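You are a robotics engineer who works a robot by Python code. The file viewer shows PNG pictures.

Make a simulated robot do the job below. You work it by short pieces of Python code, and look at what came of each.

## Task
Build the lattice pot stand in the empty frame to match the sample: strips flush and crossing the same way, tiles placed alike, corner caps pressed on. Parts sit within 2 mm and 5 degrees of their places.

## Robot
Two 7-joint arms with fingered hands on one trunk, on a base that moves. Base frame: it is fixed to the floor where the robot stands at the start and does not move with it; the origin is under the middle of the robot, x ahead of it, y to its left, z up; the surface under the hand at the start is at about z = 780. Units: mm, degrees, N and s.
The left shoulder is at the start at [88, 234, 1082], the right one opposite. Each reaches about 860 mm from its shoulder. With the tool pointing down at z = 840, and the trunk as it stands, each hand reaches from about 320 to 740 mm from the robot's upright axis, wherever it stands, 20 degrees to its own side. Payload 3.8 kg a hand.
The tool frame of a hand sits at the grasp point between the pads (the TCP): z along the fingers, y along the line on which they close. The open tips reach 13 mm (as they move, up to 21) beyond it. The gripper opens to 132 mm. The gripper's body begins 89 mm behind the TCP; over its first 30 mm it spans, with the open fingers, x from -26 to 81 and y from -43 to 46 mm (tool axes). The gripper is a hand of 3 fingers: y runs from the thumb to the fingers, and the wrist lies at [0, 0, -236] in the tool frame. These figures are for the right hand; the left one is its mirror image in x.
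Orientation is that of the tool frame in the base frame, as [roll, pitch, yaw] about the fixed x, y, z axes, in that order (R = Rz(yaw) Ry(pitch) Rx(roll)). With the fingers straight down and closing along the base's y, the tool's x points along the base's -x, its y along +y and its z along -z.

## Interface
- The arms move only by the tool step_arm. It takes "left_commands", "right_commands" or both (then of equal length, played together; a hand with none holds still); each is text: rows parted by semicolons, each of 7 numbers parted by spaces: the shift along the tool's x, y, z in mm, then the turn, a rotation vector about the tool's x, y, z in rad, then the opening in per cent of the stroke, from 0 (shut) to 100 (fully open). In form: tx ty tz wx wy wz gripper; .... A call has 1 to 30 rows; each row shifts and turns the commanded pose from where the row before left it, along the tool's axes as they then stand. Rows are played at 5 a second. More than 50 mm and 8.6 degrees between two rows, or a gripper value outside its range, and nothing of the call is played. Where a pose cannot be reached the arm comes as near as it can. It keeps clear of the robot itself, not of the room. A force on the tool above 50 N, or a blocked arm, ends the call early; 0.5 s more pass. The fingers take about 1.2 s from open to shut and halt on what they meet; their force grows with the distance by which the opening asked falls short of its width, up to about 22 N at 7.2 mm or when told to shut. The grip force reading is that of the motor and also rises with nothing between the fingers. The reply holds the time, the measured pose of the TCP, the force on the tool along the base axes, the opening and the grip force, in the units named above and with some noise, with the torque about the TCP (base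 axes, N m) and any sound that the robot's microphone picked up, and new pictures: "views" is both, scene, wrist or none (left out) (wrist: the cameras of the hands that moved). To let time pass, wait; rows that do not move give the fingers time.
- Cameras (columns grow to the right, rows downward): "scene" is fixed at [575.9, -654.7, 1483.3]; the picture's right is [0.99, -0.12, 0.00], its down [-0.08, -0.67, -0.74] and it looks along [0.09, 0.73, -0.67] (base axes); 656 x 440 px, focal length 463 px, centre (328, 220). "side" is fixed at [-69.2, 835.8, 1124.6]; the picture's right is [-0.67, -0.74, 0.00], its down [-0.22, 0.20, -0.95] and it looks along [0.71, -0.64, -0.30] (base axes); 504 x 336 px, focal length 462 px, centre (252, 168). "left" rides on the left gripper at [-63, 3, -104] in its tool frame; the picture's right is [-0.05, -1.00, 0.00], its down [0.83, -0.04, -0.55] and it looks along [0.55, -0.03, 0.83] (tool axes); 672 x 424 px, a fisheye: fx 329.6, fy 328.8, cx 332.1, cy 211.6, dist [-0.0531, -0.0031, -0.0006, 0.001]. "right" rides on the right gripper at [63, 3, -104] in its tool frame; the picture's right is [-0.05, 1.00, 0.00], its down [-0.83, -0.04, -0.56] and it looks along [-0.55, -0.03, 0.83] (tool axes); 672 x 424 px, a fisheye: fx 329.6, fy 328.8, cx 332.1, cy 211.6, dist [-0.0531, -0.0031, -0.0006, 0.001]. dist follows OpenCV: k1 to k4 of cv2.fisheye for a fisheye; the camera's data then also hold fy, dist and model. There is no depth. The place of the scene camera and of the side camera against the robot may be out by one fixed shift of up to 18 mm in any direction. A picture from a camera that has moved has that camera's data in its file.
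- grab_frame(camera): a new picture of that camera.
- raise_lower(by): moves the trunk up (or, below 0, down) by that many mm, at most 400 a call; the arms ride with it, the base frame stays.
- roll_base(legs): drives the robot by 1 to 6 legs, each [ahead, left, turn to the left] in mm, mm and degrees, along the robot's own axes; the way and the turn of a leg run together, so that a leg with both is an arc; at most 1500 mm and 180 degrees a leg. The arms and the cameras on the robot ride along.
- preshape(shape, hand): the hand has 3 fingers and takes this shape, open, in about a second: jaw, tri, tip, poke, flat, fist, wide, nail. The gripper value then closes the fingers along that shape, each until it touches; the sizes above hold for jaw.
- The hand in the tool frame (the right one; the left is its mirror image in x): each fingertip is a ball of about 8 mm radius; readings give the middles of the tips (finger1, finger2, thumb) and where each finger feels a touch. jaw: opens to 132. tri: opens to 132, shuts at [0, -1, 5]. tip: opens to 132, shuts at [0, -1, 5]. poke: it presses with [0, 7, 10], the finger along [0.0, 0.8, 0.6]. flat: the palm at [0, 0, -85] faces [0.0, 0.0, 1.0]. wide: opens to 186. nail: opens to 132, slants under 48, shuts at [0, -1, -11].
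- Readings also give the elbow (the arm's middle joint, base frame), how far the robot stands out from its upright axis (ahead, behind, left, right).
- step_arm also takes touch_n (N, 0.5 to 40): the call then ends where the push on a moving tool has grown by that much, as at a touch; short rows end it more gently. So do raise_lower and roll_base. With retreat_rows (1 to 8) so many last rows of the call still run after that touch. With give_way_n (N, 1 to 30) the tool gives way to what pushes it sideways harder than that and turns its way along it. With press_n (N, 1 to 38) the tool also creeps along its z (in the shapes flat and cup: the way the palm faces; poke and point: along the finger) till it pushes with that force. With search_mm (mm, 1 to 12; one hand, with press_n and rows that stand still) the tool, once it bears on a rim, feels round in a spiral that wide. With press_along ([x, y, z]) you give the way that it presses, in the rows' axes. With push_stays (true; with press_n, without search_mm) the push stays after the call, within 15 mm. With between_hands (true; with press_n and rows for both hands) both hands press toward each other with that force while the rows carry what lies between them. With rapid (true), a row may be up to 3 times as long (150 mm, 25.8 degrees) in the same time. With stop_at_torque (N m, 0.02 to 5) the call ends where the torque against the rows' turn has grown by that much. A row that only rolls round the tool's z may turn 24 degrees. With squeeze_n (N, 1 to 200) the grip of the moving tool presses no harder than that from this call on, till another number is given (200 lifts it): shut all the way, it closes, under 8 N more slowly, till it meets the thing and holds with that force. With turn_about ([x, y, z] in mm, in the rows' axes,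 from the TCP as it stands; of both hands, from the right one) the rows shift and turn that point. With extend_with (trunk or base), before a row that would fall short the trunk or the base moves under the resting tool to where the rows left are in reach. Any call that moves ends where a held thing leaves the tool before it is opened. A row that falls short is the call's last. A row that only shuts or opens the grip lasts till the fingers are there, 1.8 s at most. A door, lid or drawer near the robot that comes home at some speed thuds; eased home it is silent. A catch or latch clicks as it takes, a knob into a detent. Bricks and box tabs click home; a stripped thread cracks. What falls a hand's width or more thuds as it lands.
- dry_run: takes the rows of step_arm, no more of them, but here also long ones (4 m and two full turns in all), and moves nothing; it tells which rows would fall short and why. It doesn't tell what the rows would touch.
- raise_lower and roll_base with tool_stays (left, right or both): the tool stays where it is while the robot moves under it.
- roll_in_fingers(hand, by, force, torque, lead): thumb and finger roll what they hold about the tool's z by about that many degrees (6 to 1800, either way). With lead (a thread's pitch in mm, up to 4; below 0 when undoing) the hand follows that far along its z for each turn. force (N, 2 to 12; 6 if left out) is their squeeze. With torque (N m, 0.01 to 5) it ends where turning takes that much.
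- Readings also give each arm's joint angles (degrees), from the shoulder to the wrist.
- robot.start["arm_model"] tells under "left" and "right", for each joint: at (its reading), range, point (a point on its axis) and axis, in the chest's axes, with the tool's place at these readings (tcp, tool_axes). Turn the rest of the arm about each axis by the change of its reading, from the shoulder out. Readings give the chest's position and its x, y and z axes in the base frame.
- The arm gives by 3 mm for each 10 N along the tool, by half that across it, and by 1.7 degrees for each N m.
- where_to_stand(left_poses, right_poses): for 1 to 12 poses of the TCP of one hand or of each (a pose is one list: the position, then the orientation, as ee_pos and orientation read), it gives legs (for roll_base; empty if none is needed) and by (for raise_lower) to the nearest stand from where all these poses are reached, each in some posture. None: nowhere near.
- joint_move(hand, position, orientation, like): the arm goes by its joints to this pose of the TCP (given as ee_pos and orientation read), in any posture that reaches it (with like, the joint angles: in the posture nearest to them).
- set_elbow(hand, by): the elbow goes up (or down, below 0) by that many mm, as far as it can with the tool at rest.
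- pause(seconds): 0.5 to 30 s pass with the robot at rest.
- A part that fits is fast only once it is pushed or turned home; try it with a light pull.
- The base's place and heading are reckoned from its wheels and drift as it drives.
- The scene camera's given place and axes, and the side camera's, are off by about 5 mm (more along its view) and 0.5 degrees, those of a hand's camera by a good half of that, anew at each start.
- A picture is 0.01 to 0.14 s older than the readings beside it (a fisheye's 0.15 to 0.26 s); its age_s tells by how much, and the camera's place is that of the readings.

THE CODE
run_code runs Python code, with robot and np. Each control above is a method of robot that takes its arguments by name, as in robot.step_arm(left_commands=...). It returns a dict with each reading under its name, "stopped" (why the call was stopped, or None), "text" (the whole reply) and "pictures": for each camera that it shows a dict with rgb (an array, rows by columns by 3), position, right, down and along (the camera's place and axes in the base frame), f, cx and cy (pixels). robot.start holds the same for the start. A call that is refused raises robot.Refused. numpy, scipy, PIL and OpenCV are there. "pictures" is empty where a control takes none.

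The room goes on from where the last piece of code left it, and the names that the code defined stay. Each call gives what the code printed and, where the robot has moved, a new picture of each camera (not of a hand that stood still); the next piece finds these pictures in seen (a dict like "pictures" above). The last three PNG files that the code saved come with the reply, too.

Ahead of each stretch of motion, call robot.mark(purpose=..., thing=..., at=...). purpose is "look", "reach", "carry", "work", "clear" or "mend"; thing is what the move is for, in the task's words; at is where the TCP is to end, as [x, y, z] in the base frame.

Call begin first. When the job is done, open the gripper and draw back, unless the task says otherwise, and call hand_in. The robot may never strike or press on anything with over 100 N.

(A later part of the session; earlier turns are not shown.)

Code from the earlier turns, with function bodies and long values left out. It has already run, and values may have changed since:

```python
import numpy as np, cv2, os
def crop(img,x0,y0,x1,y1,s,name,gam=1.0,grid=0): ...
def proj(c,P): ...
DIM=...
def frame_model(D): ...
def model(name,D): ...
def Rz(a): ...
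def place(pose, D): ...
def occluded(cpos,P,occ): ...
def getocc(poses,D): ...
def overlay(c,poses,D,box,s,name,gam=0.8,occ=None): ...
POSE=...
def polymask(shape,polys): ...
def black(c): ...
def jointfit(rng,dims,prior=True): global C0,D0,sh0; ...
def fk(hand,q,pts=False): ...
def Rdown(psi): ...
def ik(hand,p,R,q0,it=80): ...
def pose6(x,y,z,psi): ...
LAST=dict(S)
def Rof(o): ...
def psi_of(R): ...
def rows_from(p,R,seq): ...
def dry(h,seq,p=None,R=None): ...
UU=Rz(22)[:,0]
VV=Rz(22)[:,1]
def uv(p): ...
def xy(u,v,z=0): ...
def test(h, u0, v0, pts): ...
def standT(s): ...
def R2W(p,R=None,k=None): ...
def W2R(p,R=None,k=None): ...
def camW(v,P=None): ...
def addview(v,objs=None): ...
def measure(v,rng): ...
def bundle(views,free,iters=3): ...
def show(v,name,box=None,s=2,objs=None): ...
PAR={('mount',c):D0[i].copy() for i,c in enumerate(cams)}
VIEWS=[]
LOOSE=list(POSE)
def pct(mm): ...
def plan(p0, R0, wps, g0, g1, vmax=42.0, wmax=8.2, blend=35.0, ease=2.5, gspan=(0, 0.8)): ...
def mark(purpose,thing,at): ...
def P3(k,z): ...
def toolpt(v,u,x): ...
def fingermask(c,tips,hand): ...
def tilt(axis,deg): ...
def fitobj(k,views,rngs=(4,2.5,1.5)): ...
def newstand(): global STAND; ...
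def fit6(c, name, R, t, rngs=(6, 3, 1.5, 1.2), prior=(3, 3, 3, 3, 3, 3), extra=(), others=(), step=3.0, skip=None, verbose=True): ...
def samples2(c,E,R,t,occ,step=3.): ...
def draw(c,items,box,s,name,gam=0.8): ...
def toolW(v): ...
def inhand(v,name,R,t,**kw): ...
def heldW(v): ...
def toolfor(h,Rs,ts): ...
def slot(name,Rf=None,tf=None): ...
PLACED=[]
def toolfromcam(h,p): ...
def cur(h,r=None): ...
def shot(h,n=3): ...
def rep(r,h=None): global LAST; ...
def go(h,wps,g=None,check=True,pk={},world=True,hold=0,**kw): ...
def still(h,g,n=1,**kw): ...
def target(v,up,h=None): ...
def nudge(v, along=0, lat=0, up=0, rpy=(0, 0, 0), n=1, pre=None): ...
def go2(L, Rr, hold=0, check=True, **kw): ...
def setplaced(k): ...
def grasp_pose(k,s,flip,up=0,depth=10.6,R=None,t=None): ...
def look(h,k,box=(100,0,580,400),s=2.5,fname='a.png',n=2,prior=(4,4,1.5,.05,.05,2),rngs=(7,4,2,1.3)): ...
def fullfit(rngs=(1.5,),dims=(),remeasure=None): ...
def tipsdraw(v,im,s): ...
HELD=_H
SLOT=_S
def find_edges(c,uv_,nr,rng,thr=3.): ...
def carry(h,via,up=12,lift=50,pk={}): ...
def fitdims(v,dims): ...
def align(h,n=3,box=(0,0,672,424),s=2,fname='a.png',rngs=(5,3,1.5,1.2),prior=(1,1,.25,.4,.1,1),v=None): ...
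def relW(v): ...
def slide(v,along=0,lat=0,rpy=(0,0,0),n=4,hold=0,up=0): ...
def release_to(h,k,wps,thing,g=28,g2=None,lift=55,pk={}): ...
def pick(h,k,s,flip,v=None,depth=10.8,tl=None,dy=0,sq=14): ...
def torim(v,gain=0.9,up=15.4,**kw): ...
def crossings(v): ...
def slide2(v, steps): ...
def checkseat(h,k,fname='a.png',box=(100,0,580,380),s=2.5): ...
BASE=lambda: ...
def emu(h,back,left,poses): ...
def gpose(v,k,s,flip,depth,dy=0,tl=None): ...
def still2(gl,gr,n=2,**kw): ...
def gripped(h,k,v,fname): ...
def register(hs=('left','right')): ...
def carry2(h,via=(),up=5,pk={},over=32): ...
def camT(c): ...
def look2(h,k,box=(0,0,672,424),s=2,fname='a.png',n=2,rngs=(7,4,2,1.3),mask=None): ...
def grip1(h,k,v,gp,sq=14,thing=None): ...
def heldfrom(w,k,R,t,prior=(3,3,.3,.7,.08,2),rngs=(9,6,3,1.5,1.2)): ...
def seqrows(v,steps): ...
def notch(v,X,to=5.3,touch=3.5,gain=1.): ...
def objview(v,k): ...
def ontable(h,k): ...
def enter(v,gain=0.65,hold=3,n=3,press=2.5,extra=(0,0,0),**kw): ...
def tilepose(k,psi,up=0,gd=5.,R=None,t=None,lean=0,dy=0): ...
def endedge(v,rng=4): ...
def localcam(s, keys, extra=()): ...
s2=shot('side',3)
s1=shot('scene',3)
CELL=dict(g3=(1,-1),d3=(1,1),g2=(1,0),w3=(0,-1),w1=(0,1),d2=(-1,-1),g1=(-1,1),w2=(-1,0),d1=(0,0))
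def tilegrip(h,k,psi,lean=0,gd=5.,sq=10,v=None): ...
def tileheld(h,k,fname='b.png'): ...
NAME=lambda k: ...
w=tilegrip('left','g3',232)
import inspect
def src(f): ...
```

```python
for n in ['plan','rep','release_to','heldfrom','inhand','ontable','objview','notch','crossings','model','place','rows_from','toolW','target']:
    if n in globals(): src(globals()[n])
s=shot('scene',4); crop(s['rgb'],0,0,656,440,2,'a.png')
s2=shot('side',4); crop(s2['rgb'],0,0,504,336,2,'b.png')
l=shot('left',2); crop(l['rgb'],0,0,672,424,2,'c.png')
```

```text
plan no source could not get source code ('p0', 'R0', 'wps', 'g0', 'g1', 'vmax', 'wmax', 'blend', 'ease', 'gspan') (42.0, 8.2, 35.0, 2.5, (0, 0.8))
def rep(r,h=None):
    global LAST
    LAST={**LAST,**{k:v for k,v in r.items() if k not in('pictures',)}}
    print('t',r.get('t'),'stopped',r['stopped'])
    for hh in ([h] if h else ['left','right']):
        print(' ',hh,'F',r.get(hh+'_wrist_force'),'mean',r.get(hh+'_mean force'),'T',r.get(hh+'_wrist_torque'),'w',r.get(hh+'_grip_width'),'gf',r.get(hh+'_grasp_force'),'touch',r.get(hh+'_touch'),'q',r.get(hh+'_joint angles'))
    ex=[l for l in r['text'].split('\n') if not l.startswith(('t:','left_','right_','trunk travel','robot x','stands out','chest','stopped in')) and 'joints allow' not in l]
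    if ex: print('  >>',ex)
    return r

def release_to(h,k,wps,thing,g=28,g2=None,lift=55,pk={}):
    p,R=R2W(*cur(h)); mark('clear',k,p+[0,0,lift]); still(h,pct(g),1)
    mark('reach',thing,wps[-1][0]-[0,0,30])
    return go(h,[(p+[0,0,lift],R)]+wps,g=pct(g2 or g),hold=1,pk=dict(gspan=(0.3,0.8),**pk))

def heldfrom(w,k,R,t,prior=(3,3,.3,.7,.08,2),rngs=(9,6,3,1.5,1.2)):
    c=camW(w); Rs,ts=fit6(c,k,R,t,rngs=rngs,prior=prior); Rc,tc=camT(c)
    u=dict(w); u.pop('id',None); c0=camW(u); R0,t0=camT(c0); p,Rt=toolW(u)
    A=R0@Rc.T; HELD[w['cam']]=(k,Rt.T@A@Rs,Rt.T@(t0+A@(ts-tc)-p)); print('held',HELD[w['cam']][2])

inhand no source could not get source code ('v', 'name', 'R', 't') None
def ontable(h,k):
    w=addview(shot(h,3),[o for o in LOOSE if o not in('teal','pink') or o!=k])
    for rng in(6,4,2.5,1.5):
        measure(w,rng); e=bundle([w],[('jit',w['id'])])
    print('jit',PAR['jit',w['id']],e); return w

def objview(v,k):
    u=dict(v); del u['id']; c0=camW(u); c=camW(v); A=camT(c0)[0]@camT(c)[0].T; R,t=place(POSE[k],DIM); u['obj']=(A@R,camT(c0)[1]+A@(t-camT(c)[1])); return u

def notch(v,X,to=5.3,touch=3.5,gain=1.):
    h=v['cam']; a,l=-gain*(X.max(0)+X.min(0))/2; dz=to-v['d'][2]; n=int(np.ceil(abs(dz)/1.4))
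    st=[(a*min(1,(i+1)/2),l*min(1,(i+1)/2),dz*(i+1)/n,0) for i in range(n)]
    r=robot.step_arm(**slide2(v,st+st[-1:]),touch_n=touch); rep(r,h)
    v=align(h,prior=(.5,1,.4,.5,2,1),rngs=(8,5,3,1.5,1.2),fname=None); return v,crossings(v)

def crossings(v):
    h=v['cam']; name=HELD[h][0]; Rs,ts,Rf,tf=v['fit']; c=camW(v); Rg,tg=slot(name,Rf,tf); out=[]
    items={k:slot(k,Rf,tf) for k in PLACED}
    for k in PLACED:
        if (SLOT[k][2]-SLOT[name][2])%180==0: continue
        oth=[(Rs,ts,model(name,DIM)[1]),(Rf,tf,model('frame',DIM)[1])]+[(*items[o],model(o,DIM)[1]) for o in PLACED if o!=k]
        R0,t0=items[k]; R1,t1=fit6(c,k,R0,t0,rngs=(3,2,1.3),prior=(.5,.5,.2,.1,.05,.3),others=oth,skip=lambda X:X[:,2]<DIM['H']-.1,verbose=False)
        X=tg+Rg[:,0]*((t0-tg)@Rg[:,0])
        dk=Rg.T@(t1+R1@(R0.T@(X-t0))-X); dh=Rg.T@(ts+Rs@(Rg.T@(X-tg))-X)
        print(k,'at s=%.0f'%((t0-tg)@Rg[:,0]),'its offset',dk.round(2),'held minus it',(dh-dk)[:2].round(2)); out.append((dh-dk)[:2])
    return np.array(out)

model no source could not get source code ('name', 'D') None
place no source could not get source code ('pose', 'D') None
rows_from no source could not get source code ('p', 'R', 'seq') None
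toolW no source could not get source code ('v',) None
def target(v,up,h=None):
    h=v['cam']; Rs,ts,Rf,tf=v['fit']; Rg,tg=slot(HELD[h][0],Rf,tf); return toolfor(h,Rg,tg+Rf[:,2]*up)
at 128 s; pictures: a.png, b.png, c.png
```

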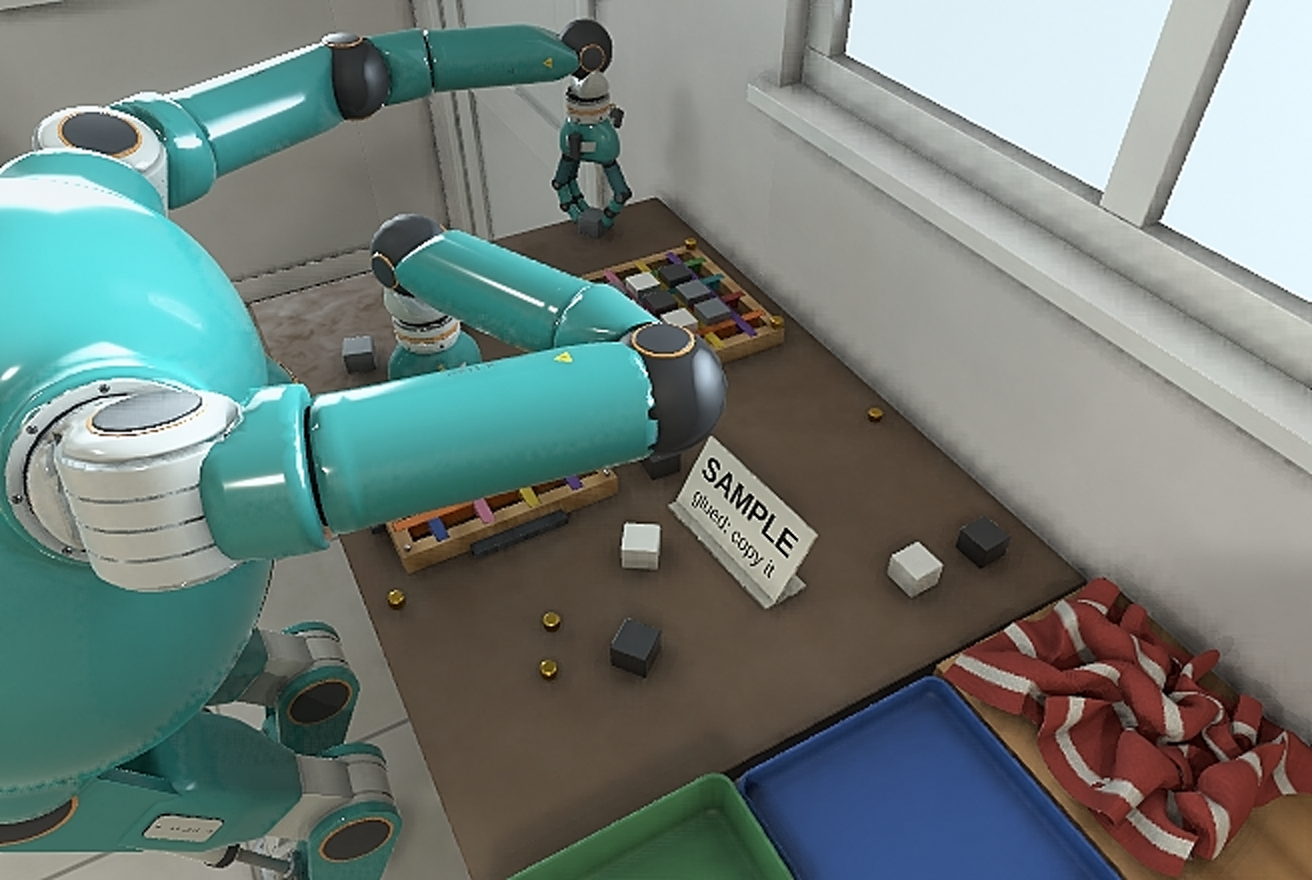

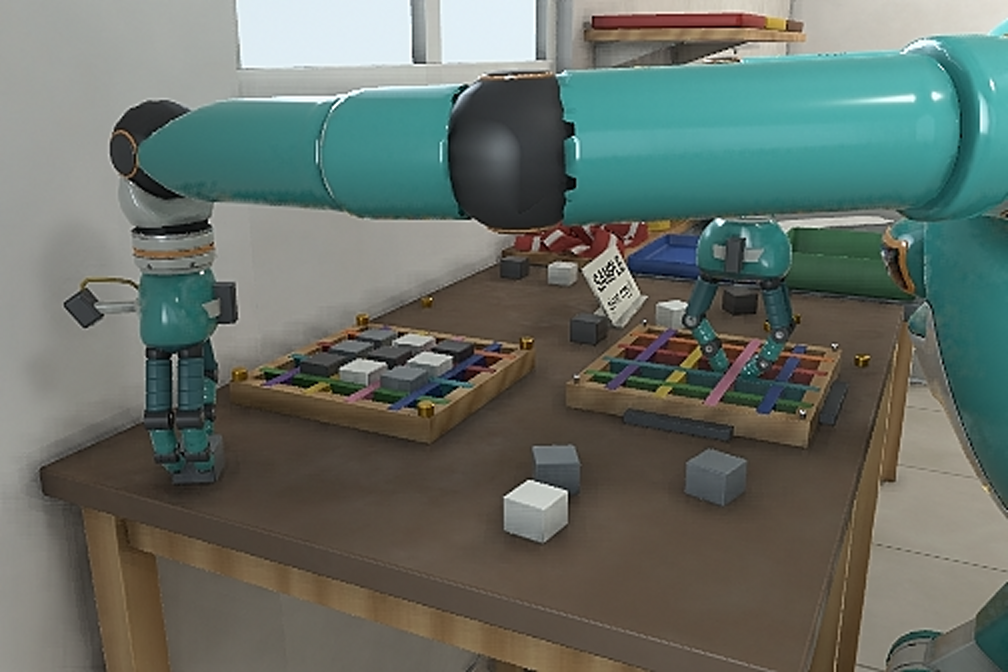

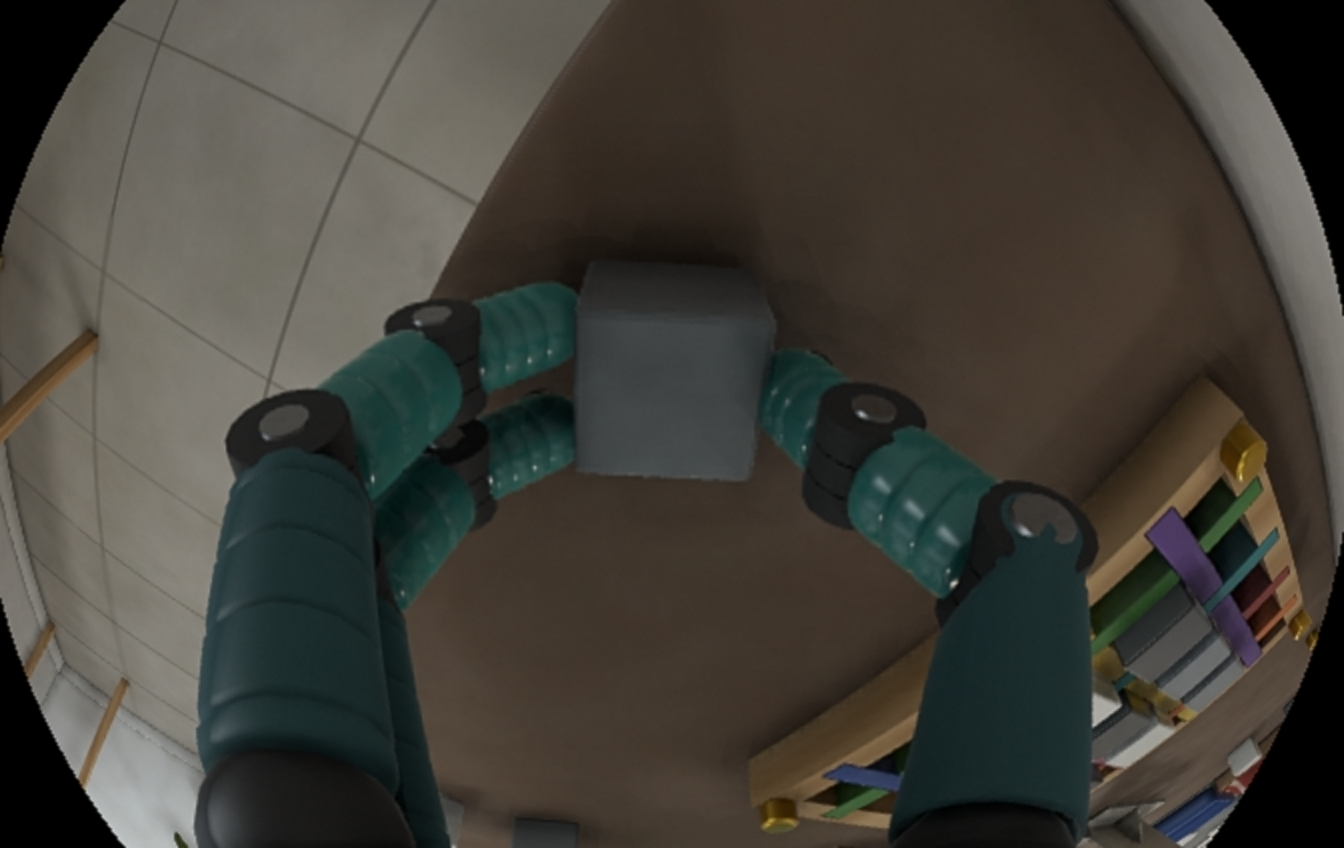

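```python
def setslot(h,psi):
    k=HELD[h][0]; Rt=Rdown(psi)@HELD[h][1]; y=psi_of(Rt)-POSE['frame'][2]; SLOT[k]=(*CELL[k],int(90*round(y/90))%360); return SLOT[k]
def tilehover(h,up):
    Rg,tg=slot(HELD[h][0]); return toolfor(h,Rg,tg+[0,0,up])
print(setslot('left',202)); Rg,tg=slot('g3'); print(uv(tg),tg[2],psi_of(Rg))
pl,Rl=R2W(*cur('left')); pr,Rr_=R2W(*cur('right'))
ph,Rh=tilehover('left',20); print(uv(ph),ph[2],psi_of(Rh))
Lw=[(pl+[0,0,60],Rl),(ph+[0,0,36],Rh),(ph,Rh)]
gp=tilepose('d3',205,up=30,gd=6,lean=-12); print(uv(gp[0]),gp[0][2],gp[1][:,2]@UU)
Rw=[(pr+[0,0,60],Rr_),(xy(600,-240,905),Rdown(252)),(xy(760,-375,905),tilt(VV,-8)@Rdown(212)),(gp[0]-gp[1][:,2]*25,gp[1]),gp]
print(dry('right',[(*W2R(*w),40) for w in Rw+[tilepose('d3',205,up=0,gd=6,lean=-12)]]))
print(dry('left',[(*W2R(*w),0) for w in Lw+[tilehover('left',2)]]))
```

```text
(1, -1, 0)
[ 504.421 -133.761] 788.3087873337872 22.11627777338429
[ 505.013 -131.286] 835.6183793366251 202.56004169309438
[ 848.037 -441.887] 835.7883367649071 0.20756301510766675
every row is in reach
right fingertips at the last pose, as now bent (base frame): [[936.0, -82.0, 799.0], [957.0, -71.0, 804.0], [960.0, -105.0, 803.0]]
left hand would fall short: row 2, 3, 4 (row 2: the arm would meet the other arm; short by 28.0 mm and 2.0 degrees; the last pose is in reach with the trunk moved by 50.0 mm; with extend_with the robot looks for a place from which the rows are in reach)
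left fingertips at the last pose, as now bent (base frame): [[522.0, 91.0, 813.0], [500.0, 82.0, 813.0], [529.0, 43.0, 814.0]]
at 128 s; pictures: scene, side
```

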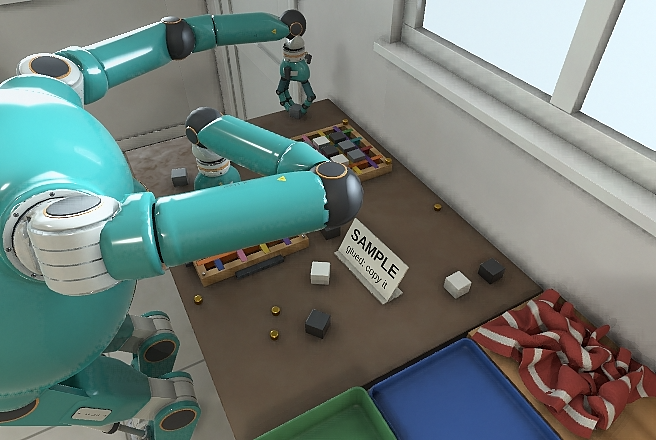

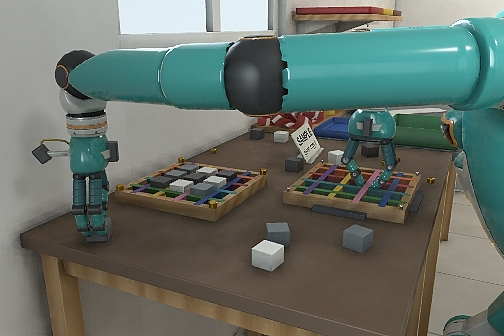

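```python
mark('carry','grey tile',tilehover('left',2)[0])
r=go2(dict(wps=Lw,g=0,delay=1),dict(wps=Rw,g=pct(56),pk=dict(gspan=(0.3,0.8))),hold=2)
if r is not None:
    vl=align('left',prior=(1,1,.6,.5,.5,1.5),fname='a.png')
    vr=look2('right','d3',fname='b.png')
    print(vr['obj'][1][:2]-POSE['d3'][:2],psi_of(vr['obj'][0]))
```

```text
t 131.7 stopped None
  left F [-0.8, -0.1, -0.6] mean [0.53, -0.31, -0.88] T [0.01, 0.03, -0.02] w 30.4 gf 9.9 touch [[-10.6, 16.7, 4.7], [11.9, 17.0, 5.5], [-0.6, -17.7, 3.5]] q [109.3, 31.7, -71.6, 108.6, -93.2, 92.3, 10.9]
  right F [-0.4, -0.3, -0.7] mean [0.5, 0.0, 0.04] T [-0.02, 0.0, -0.02] w 55.2 gf 0.1 touch None q [103.9, 53.8, -68.6, 39.2, 87.5, -77.3, -85.2]
  rows {'left': 17, 'right': 17}
fit g3 118 res 0.25 d [ 0.041  0.069 -0.327  0.162  0.021  0.053] sd [0.172 0.187 0.279 0.431 0.267 0.366]
in hand t [ 0.656 -2.329 27.641] x axis [-1.    -0.007  0.003] z axis [-0.003 -0.005 -1.   ] world rpy [ 0.053  0.366 22.283]
fit frame 669 res 0.12 d [-0.566 -0.852  0.296 -0.003 -0.014 -0.044] sd [0.042 0.061 0.072 0.062 0.049 0.028]
STRIP vs SLOT along,lat,up [ 0.748 -0.513 19.763] roll,pitch,yaw [0.055 0.38  0.211] ends lat [-0.895 -0.13 ]
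fit d3 122 res 0.32 d [ 0.053  1.037 -0.05  -0.001 -0.008  0.558] sd [0.178 0.095 0.252 0.05  0.05  0.394]
jit [-1.246 -0.702 -1.615  0.03  -0.024  0.003] [0.3]
[0.686 2.844] 25.89497545136414
at 132 s; pictures: scene, right, left, side, a.png, b.png
```

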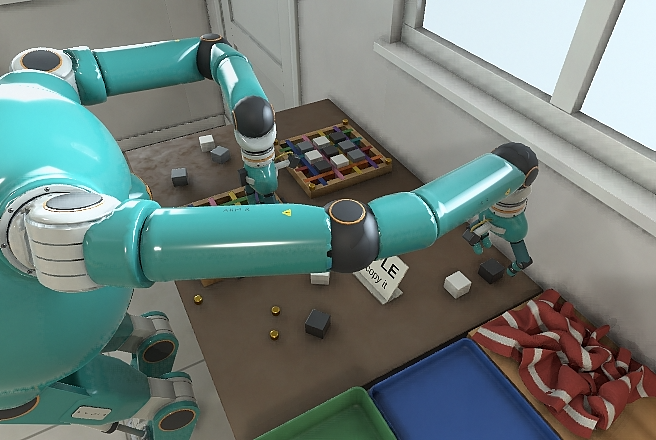

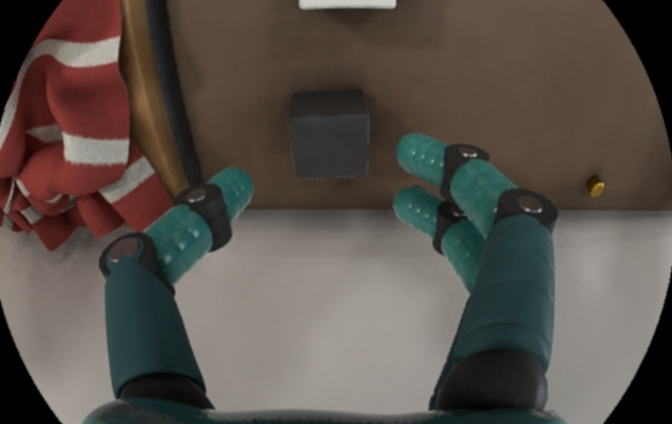

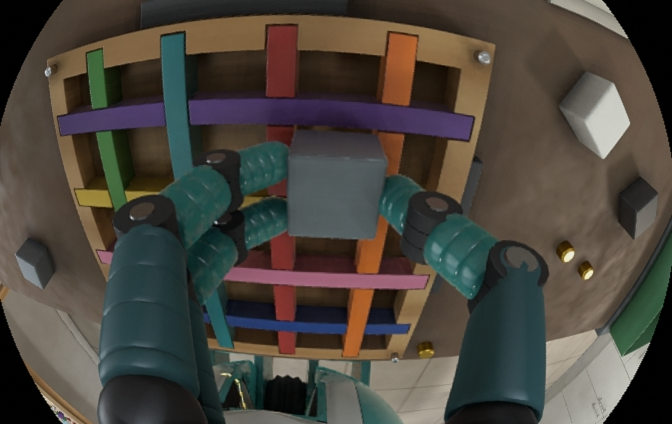

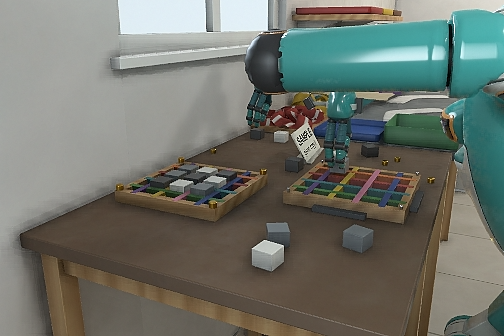

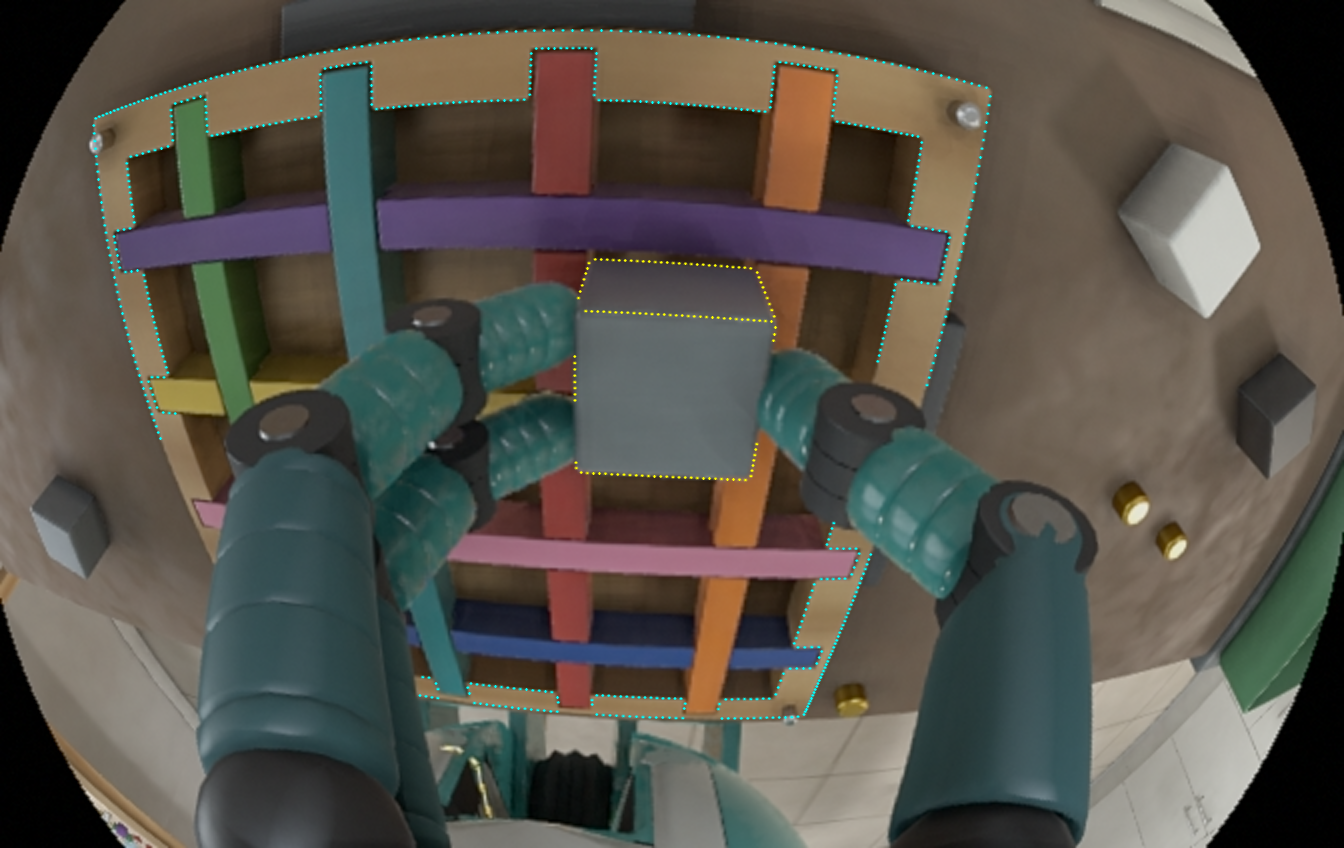

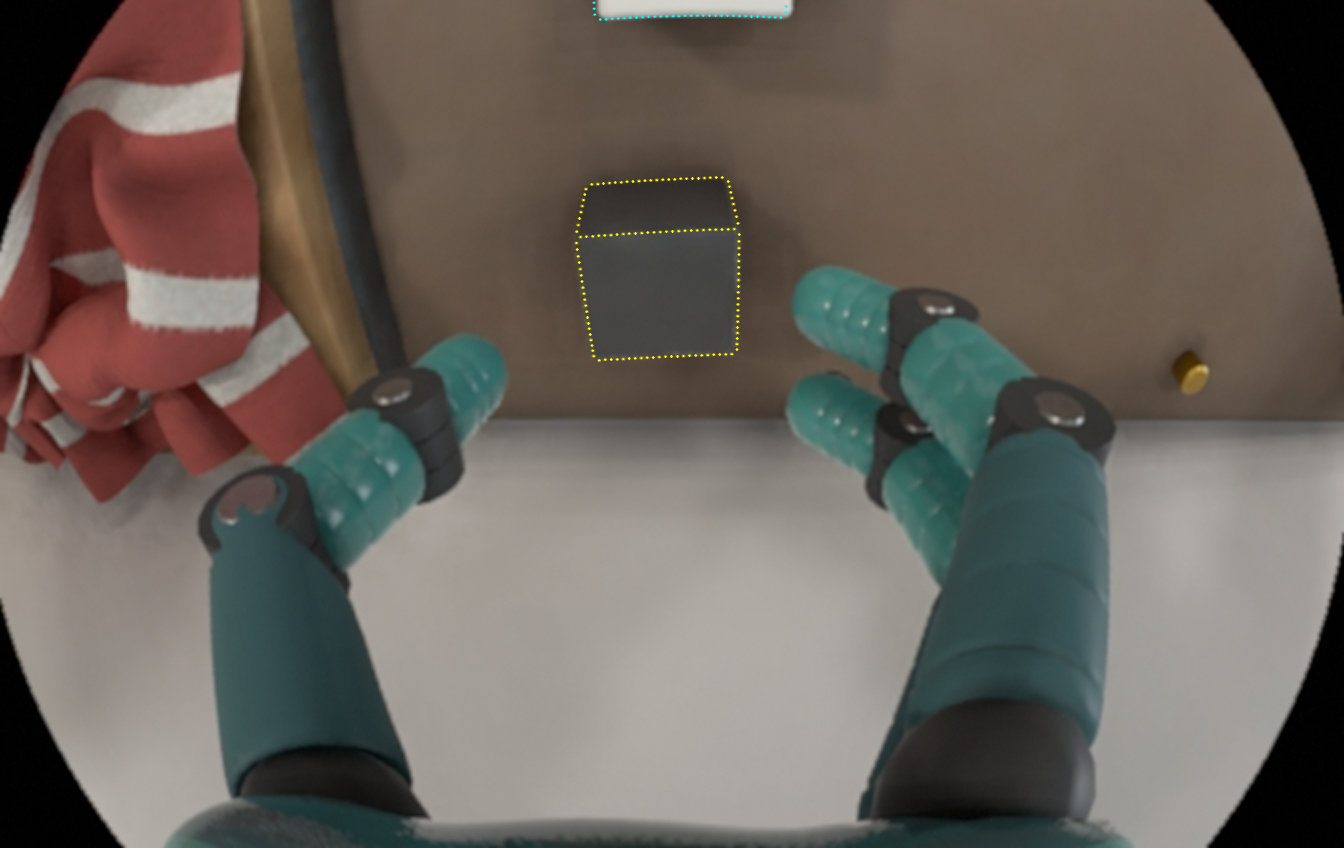

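```python
def tiledown(v,to=3.,gain=.9,touch=3,**kw):
    h=v['cam']; k=HELD[h][0]; d,e=v['d'],v['e']; a,l,y=-gain*d[0],-gain*d[1],-gain*e[2]
    ups=[d[2]-(d[2]-16.5)*.5,16.5,15.] if d[2]>17 else []
    u0=ups[-1] if ups else d[2]; n=int(np.ceil((u0-to)/3.)); ups+=list(np.linspace(u0,to,n+1)[1:])
    st=[(a*min(1,(i+1)/2),l*min(1,(i+1)/2),u-d[2],y*min(1,(i+1)/2)) for i,u in enumerate(ups)]
    mark('carry',NAME(k),target(v,to)[0])
    r=robot.step_arm(**slide2(v,st+st[-1:]),touch_n=touch); rep(r,h)
    return align(h,prior=(1,1,.6,.5,.5,1.5),**kw)
vl=tiledown(vl,box=(150,20,520,320),s=3)
```

```text
t 133.5 stopped None
  left F [-0.1, 0.4, -0.9] mean None T [-0.02, 0.05, 0.02] w 30.4 gf 10.1 touch [[-11.2, 17.5, 4.6], [12.3, 17.1, 4.9], [0.0, -18.2, 3.7]] q [107.9, 31.2, -72.9, 108.5, -95.1, 91.2, 10.9]
fit g3 85 res 0.30 d [-0.117  0.068  0.552 -0.037  0.266 -0.037] sd [0.262 0.202 0.323 0.439 0.338 0.426]
in hand t [ 0.77  -2.263 27.089] x axis [-1.    -0.007  0.008] z axis [-0.008 -0.005 -1.   ] world rpy [-0.006  0.629 22.266]
fit frame 698 res 0.12 d [0.169 0.65  0.024 0.045 0.038 0.003] sd [0.038 0.057 0.064 0.052 0.044 0.026]
STRIP vs SLOT along,lat,up [-0.077 -0.561  4.272] roll,pitch,yaw [-0.051  0.591  0.146] ends lat [-0.826 -0.296]
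at 134 s; pictures: scene, left, side, a.png
```

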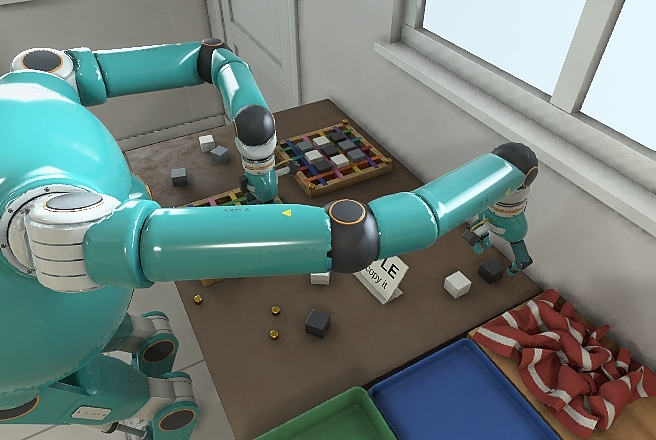

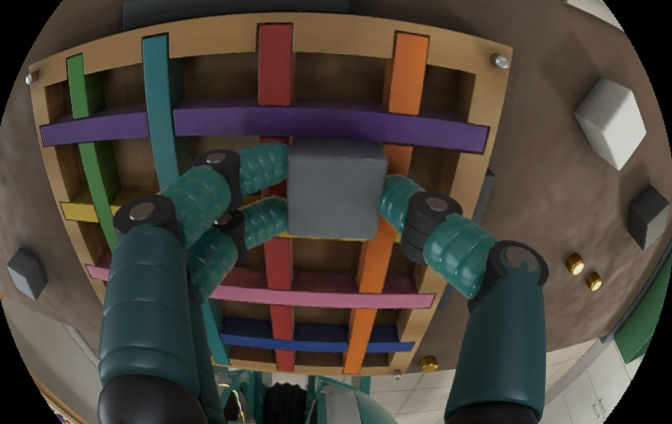

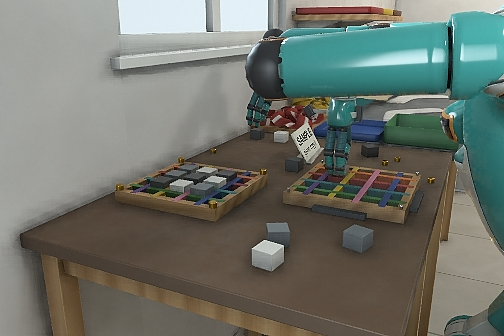

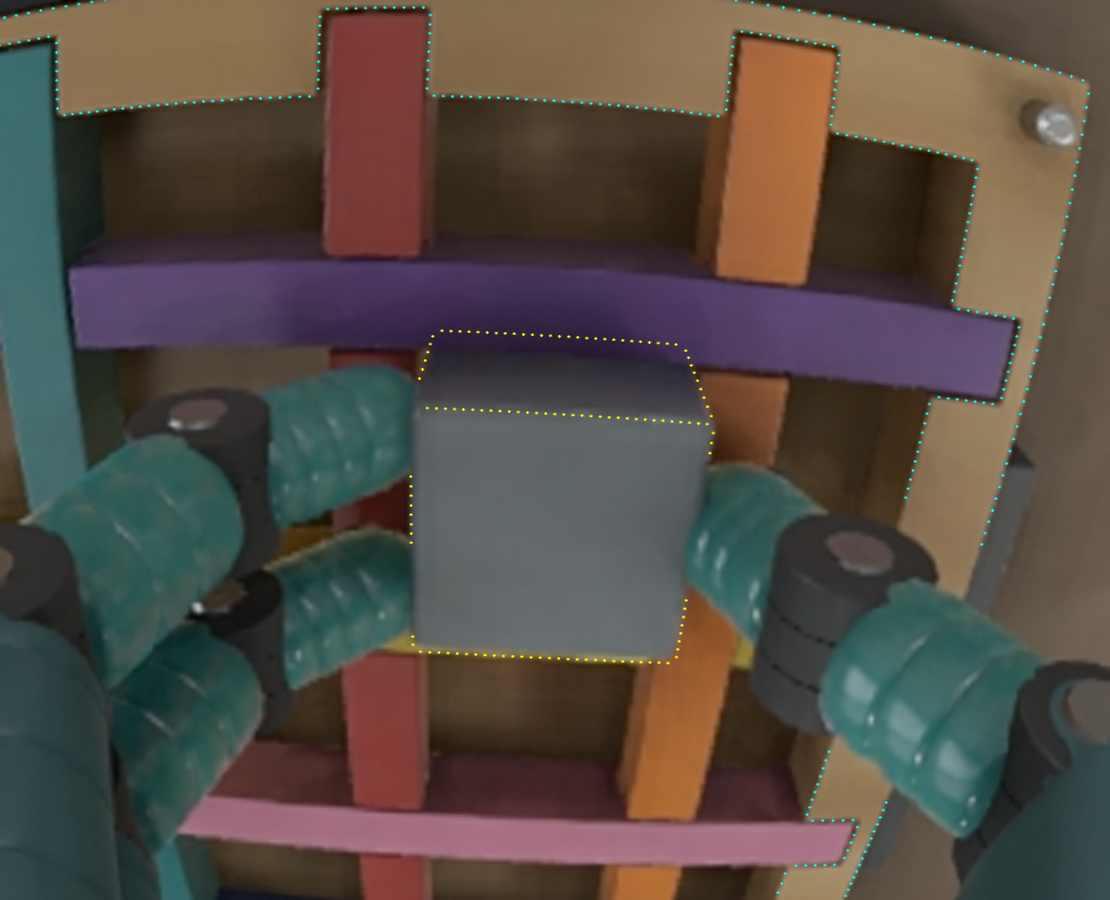

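```python
def tilerelease(h,g=42,fname='a.png'):
    k=HELD[h][0]; mark('clear',NAME(k),R2W(*cur(h))[0]+[0,0,45]); still(h,pct(g),2)
    v=shot(h,3); c=camW(v); Rf,tf=place(POSE['frame'],DIM)
    oth=[(*slot(o),model(o,DIM)[1]) for o in set(PLACED)|{k}]
    Rf,tf=fit6(c,'frame',Rf,tf,rngs=(7,4,2,1.3),prior=(3,3,2,.15,.15,1),others=oth,verbose=False)
    R0,t0=slot(k,Rf,tf); R1,t1=fit6(c,k,R0,t0,rngs=(6,4,2,1.3),prior=(1,1,3,1,1,2),others=[(Rf,tf,model('frame',DIM)[1])]+[(*slot(o,Rf,tf),model(o,DIM)[1]) for o in PLACED if o!=k])
    if fname: draw(c,[(k,R1,t1)],(190,50,480,320),3,fname)
    setplaced(k); del HELD[h]; return v
tilerelease('left')
print(PLACED,POSE['g3'])
ur=tilegrip('right','d3',205,lean=-12,gd=6,v=vr)
```

```text
t 134.7 stopped None
  left F [0.0, 0.0, -0.3] mean [0.17, 0.08, -0.21] T [-0.04, -0.03, 0.0] w 40.6 gf 0.0 touch None q [107.9, 31.2, -72.9, 108.6, -95.1, 91.2, 10.9]
fit g3 116 res 0.28 d [ 0.707 -0.716 -0.241 -0.104  0.262 -0.518] sd [0.371 0.304 0.373 0.688 0.486 0.371]
['red', 'yellow', 'green', 'blue', 'orange', 'purple', 'teal', 'pink', 'g3'] [517.799  64.938  22.116   8.1  ]
tile moved [0.7 2.8]
t 136.4 stopped None
  right F [-0.8, 0.6, -0.2] mean None T [0.0, 0.02, -0.02] w 55.2 gf 0.0 touch None q [101.3, 51.7, -68.2, 37.6, 86.7, -74.5, -85.4]
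  rows 4 uvz [ 849.8 -437.   805.7] psi 205.7 err [-0.93  2.39  0.56] [ 0.13 -0.06 -0.14]
t 138.0 stopped None
  right F [-0.6, 0.3, -0.1] mean [0.12, -0.05, -0.11] T [-0.03, 0.02, -0.02] w 29.7 gf 9.7 touch [[11.0, 18.1, 5.0], [-12.2, 18.0, 5.9], [0.3, -17.0, 4.1]] q [101.3, 51.7, -68.2, 37.7, 86.7, -74.4, -85.4]
jit [-0.043 -0.986 -0.675  0.011 -0.    -0.   ] [0.07]
fit d3 57 res 0.25 d [ 0.276  0.005 -0.09   0.001 -0.011  1.147] sd [0.284 2.999 0.369 0.298 0.096 0.736]
held [ 4.886 -4.684 24.811]
at 138 s; pictures: scene, right, left, side, a.png, b.png
```

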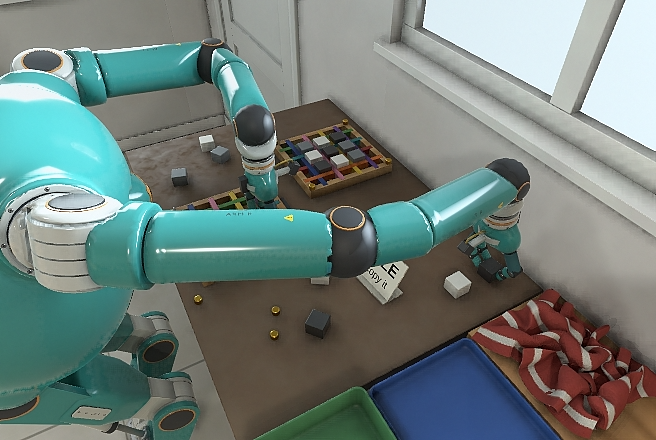

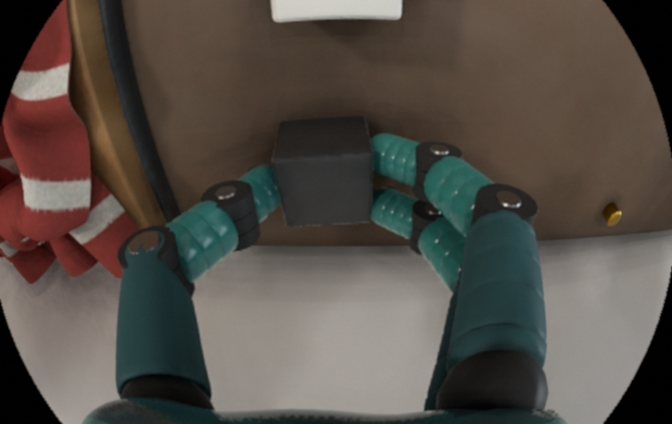

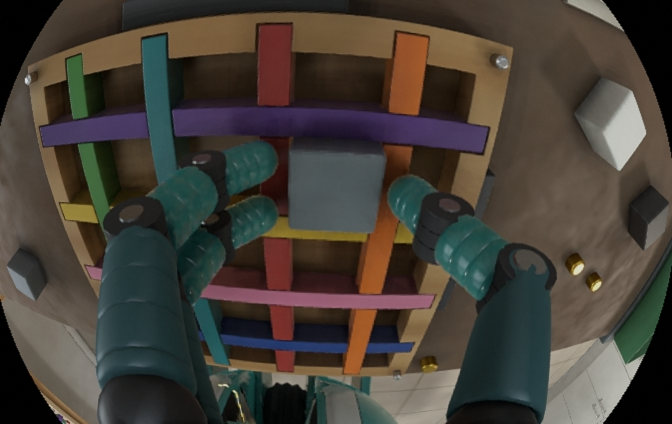

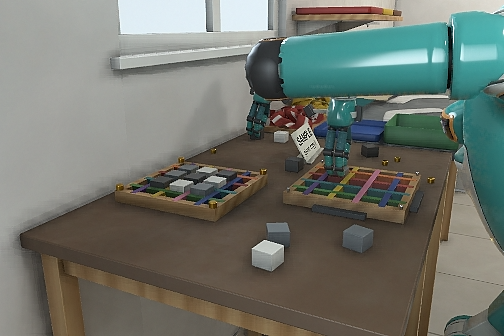

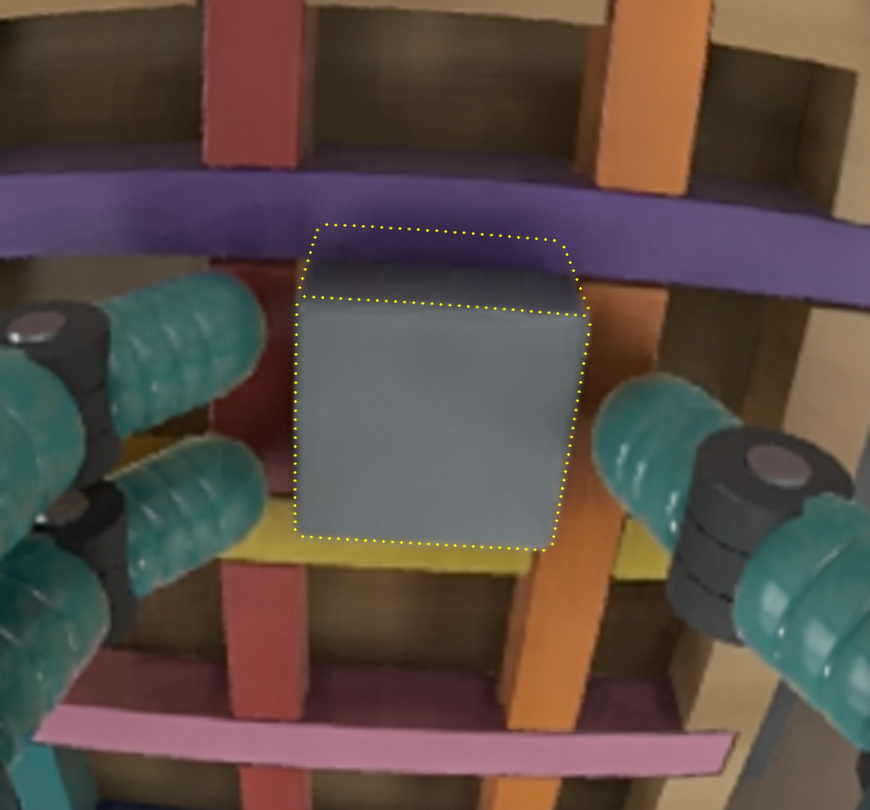

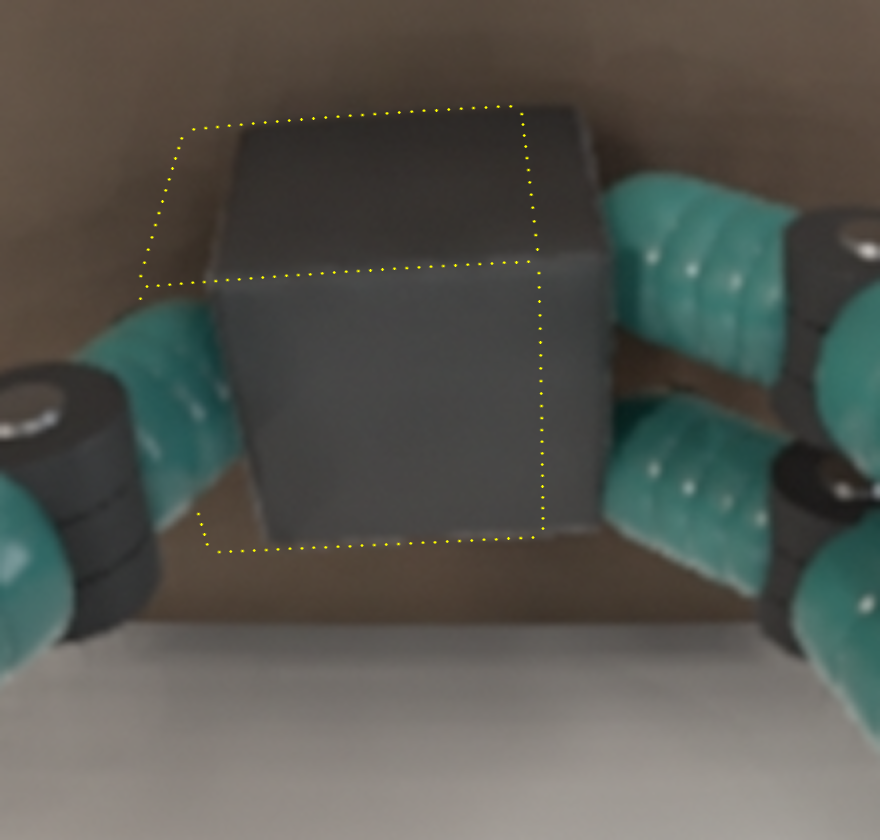

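```python
def tileheld(h,k,fname='b.png',R=None,t=None):
    if k in LOOSE: LOOSE.remove(k)
    for w_ in VIEWS:
        w_['objs']=[o for o in w_['objs'] if o!=k]; w_['M']=[m for m in w_['M'] if m[0]!=k]
    u=shot(h,3)
    if R is None: R,t=place(POSE[k],DIM)
    p,Rt=toolW(u); R=Rz(((psi_of(Rt)-psi_of(R))+45)%90-45)@R
    top=Rt.T@(t+[0,0,DIM['th']-5]-p); t=t+Rt[:,1]*((1. if h=='right' else -2.)-top[1])
    heldfrom(u,k,R,t,prior=(3,3,1.,.3,.3,3),rngs=(9,6,3,1.5,1.2))
    draw(camW(u),[(k,*heldW(u))],(220,90,440,300),4,fname)
    ok=28<LAST[h+'_grip_width']<36 and all(x is not None for x in LAST[h+'_touch'])
    return u if ok else None
def tilegrip(h,k,psi,lean=0,gd=5.,sq=10,v=None):
    v=v or look2(h,k,fname=None)
    R,t=v['obj']; print('tile moved',(t[:2]-POSE[k][:2]).round(1))
    gp=tilepose(k,psi,gd=gd,R=R,t=t,lean=lean,dy=(1.2 if h=='left' else -.5))
    mark('reach',NAME(k),gp[0])
    r=go(h,[gp],pk=dict(vmax=12,ease=1.5),touch_n=4)
    if r is None or r['stopped']: return None
    r=still(h,0,2,squeeze_n=sq)
    return tileheld(h,k,R=R,t=t)
ur=tileheld('right','d3',R=vr['obj'][0],t=vr['obj'][1]); print(HELD['right'])
```

```text
fit d3 102 res 0.23 d [-0.177  0.749  0.362 -0.017 -0.083  0.714] sd [0.252 0.153 0.332 0.288 0.223 0.444]
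held [ 4.772  1.712 25.257]
('d3', array([[-0.978,  0.012, -0.208],
       [ 0.012,  1.   ,  0.002],
       [ 0.208, -0.001, -0.978]]), array([ 4.772,  1.712, 25.257]))
at 138 s; pictures: b.png
```

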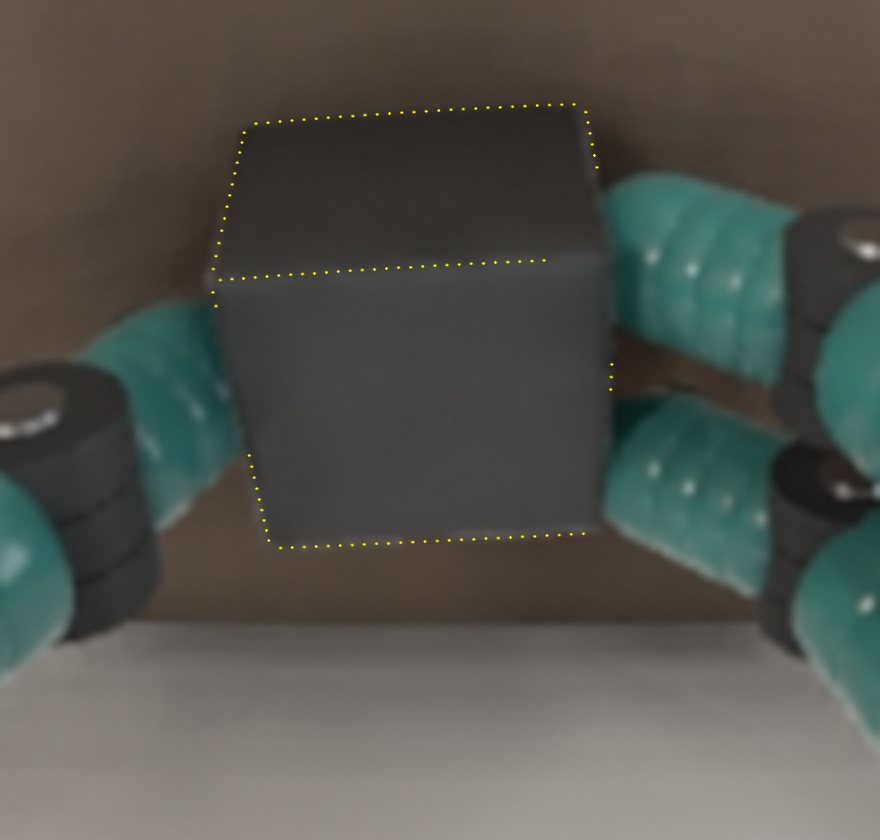

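```python
print(setslot('right',202))
pl,Rl=R2W(*cur('left')); pr,Rr_=R2W(*cur('right'))
ph,Rh=tilehover('right',20)
Rw=[(pr+[0,0,65]-UU*8,Rr_),(xy(700,-270,910),Rh),(ph+[0,0,36],Rh),(ph,Rh)]
gp=tilepose('w1',194,up=30,dy=1.2)
Lw=[(pl+[0,0,55],Rl),(gp[0]+[0,0,32],gp[1]),gp]
mark('carry','dark tile',tilehover('right',5)[0])
r=go2(dict(wps=Lw,g=pct(54),pk=dict(gspan=(0.3,0.8))),dict(wps=Rw,g=0),hold=2)
if r is not None:
    vr=align('right',prior=(1,1,.6,.5,.5,1.5),fname='a.png')
    vl=look2('left','w1',fname='b.png')
    print(vl['obj'][1][:2]-POSE['w1'][:2],psi_of(vl['obj'][0]))
```

```text
(1, 1, 0)
t 142.1 stopped None
  left F [0.1, 0.3, -0.7] mean [0.07, 0.05, -0.13] T [-0.06, 0.01, 0.02] w 52.8 gf 0.1 touch None q [81.4, 105.0, -60.7, 130.4, -84.0, 75.3, -49.8]
  right F [0.8, 0.5, -1.0] mean [-0.17, -0.35, -0.83] T [0.01, -0.02, 0.03] w 29.7 gf 9.9 touch [[10.2, 18.3, 5.1], [-12.1, 20.3, 4.1], [-0.6, -15.9, 3.7]] q [113.8, 31.3, -77.4, 117.1, 77.6, -91.4, 21.1]
  rows {'left': 13, 'right': 17}
fit d3 103 res 0.47 d [ 0.18  -0.179 -0.663 -0.037  0.852  0.607] sd [0.27  0.195 0.298 0.425 0.306 0.527]
in hand t [ 4.731  1.534 25.943] x axis [-0.975  0.023  0.222] z axis [-0.222  0.003 -0.975] world rpy [-0.214  1.08  22.741]
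fit frame 317 res 0.15 d [ 0.626  2.118  0.491 -0.009 -0.036 -0.039] sd [0.154 0.107 0.132 0.094 0.083 0.076]
STRIP vs SLOT along,lat,up [ 0.641 -2.518 18.486] roll,pitch,yaw [-0.204  1.117  0.664] ends lat [-3.724 -1.312]
fit w1 123 res 0.28 d [ 0.101 -0.044  0.032  0.     0.003  0.201] sd [0.14  0.093 0.252 0.05  0.05  0.37 ]
jit [ 0.951 -1.315  0.4    0.055 -0.058 -0.037] [0.24]
[-1.092  0.414] 14.354171904674027
at 142 s; pictures: scene, right, left, side, a.png, b.png
```

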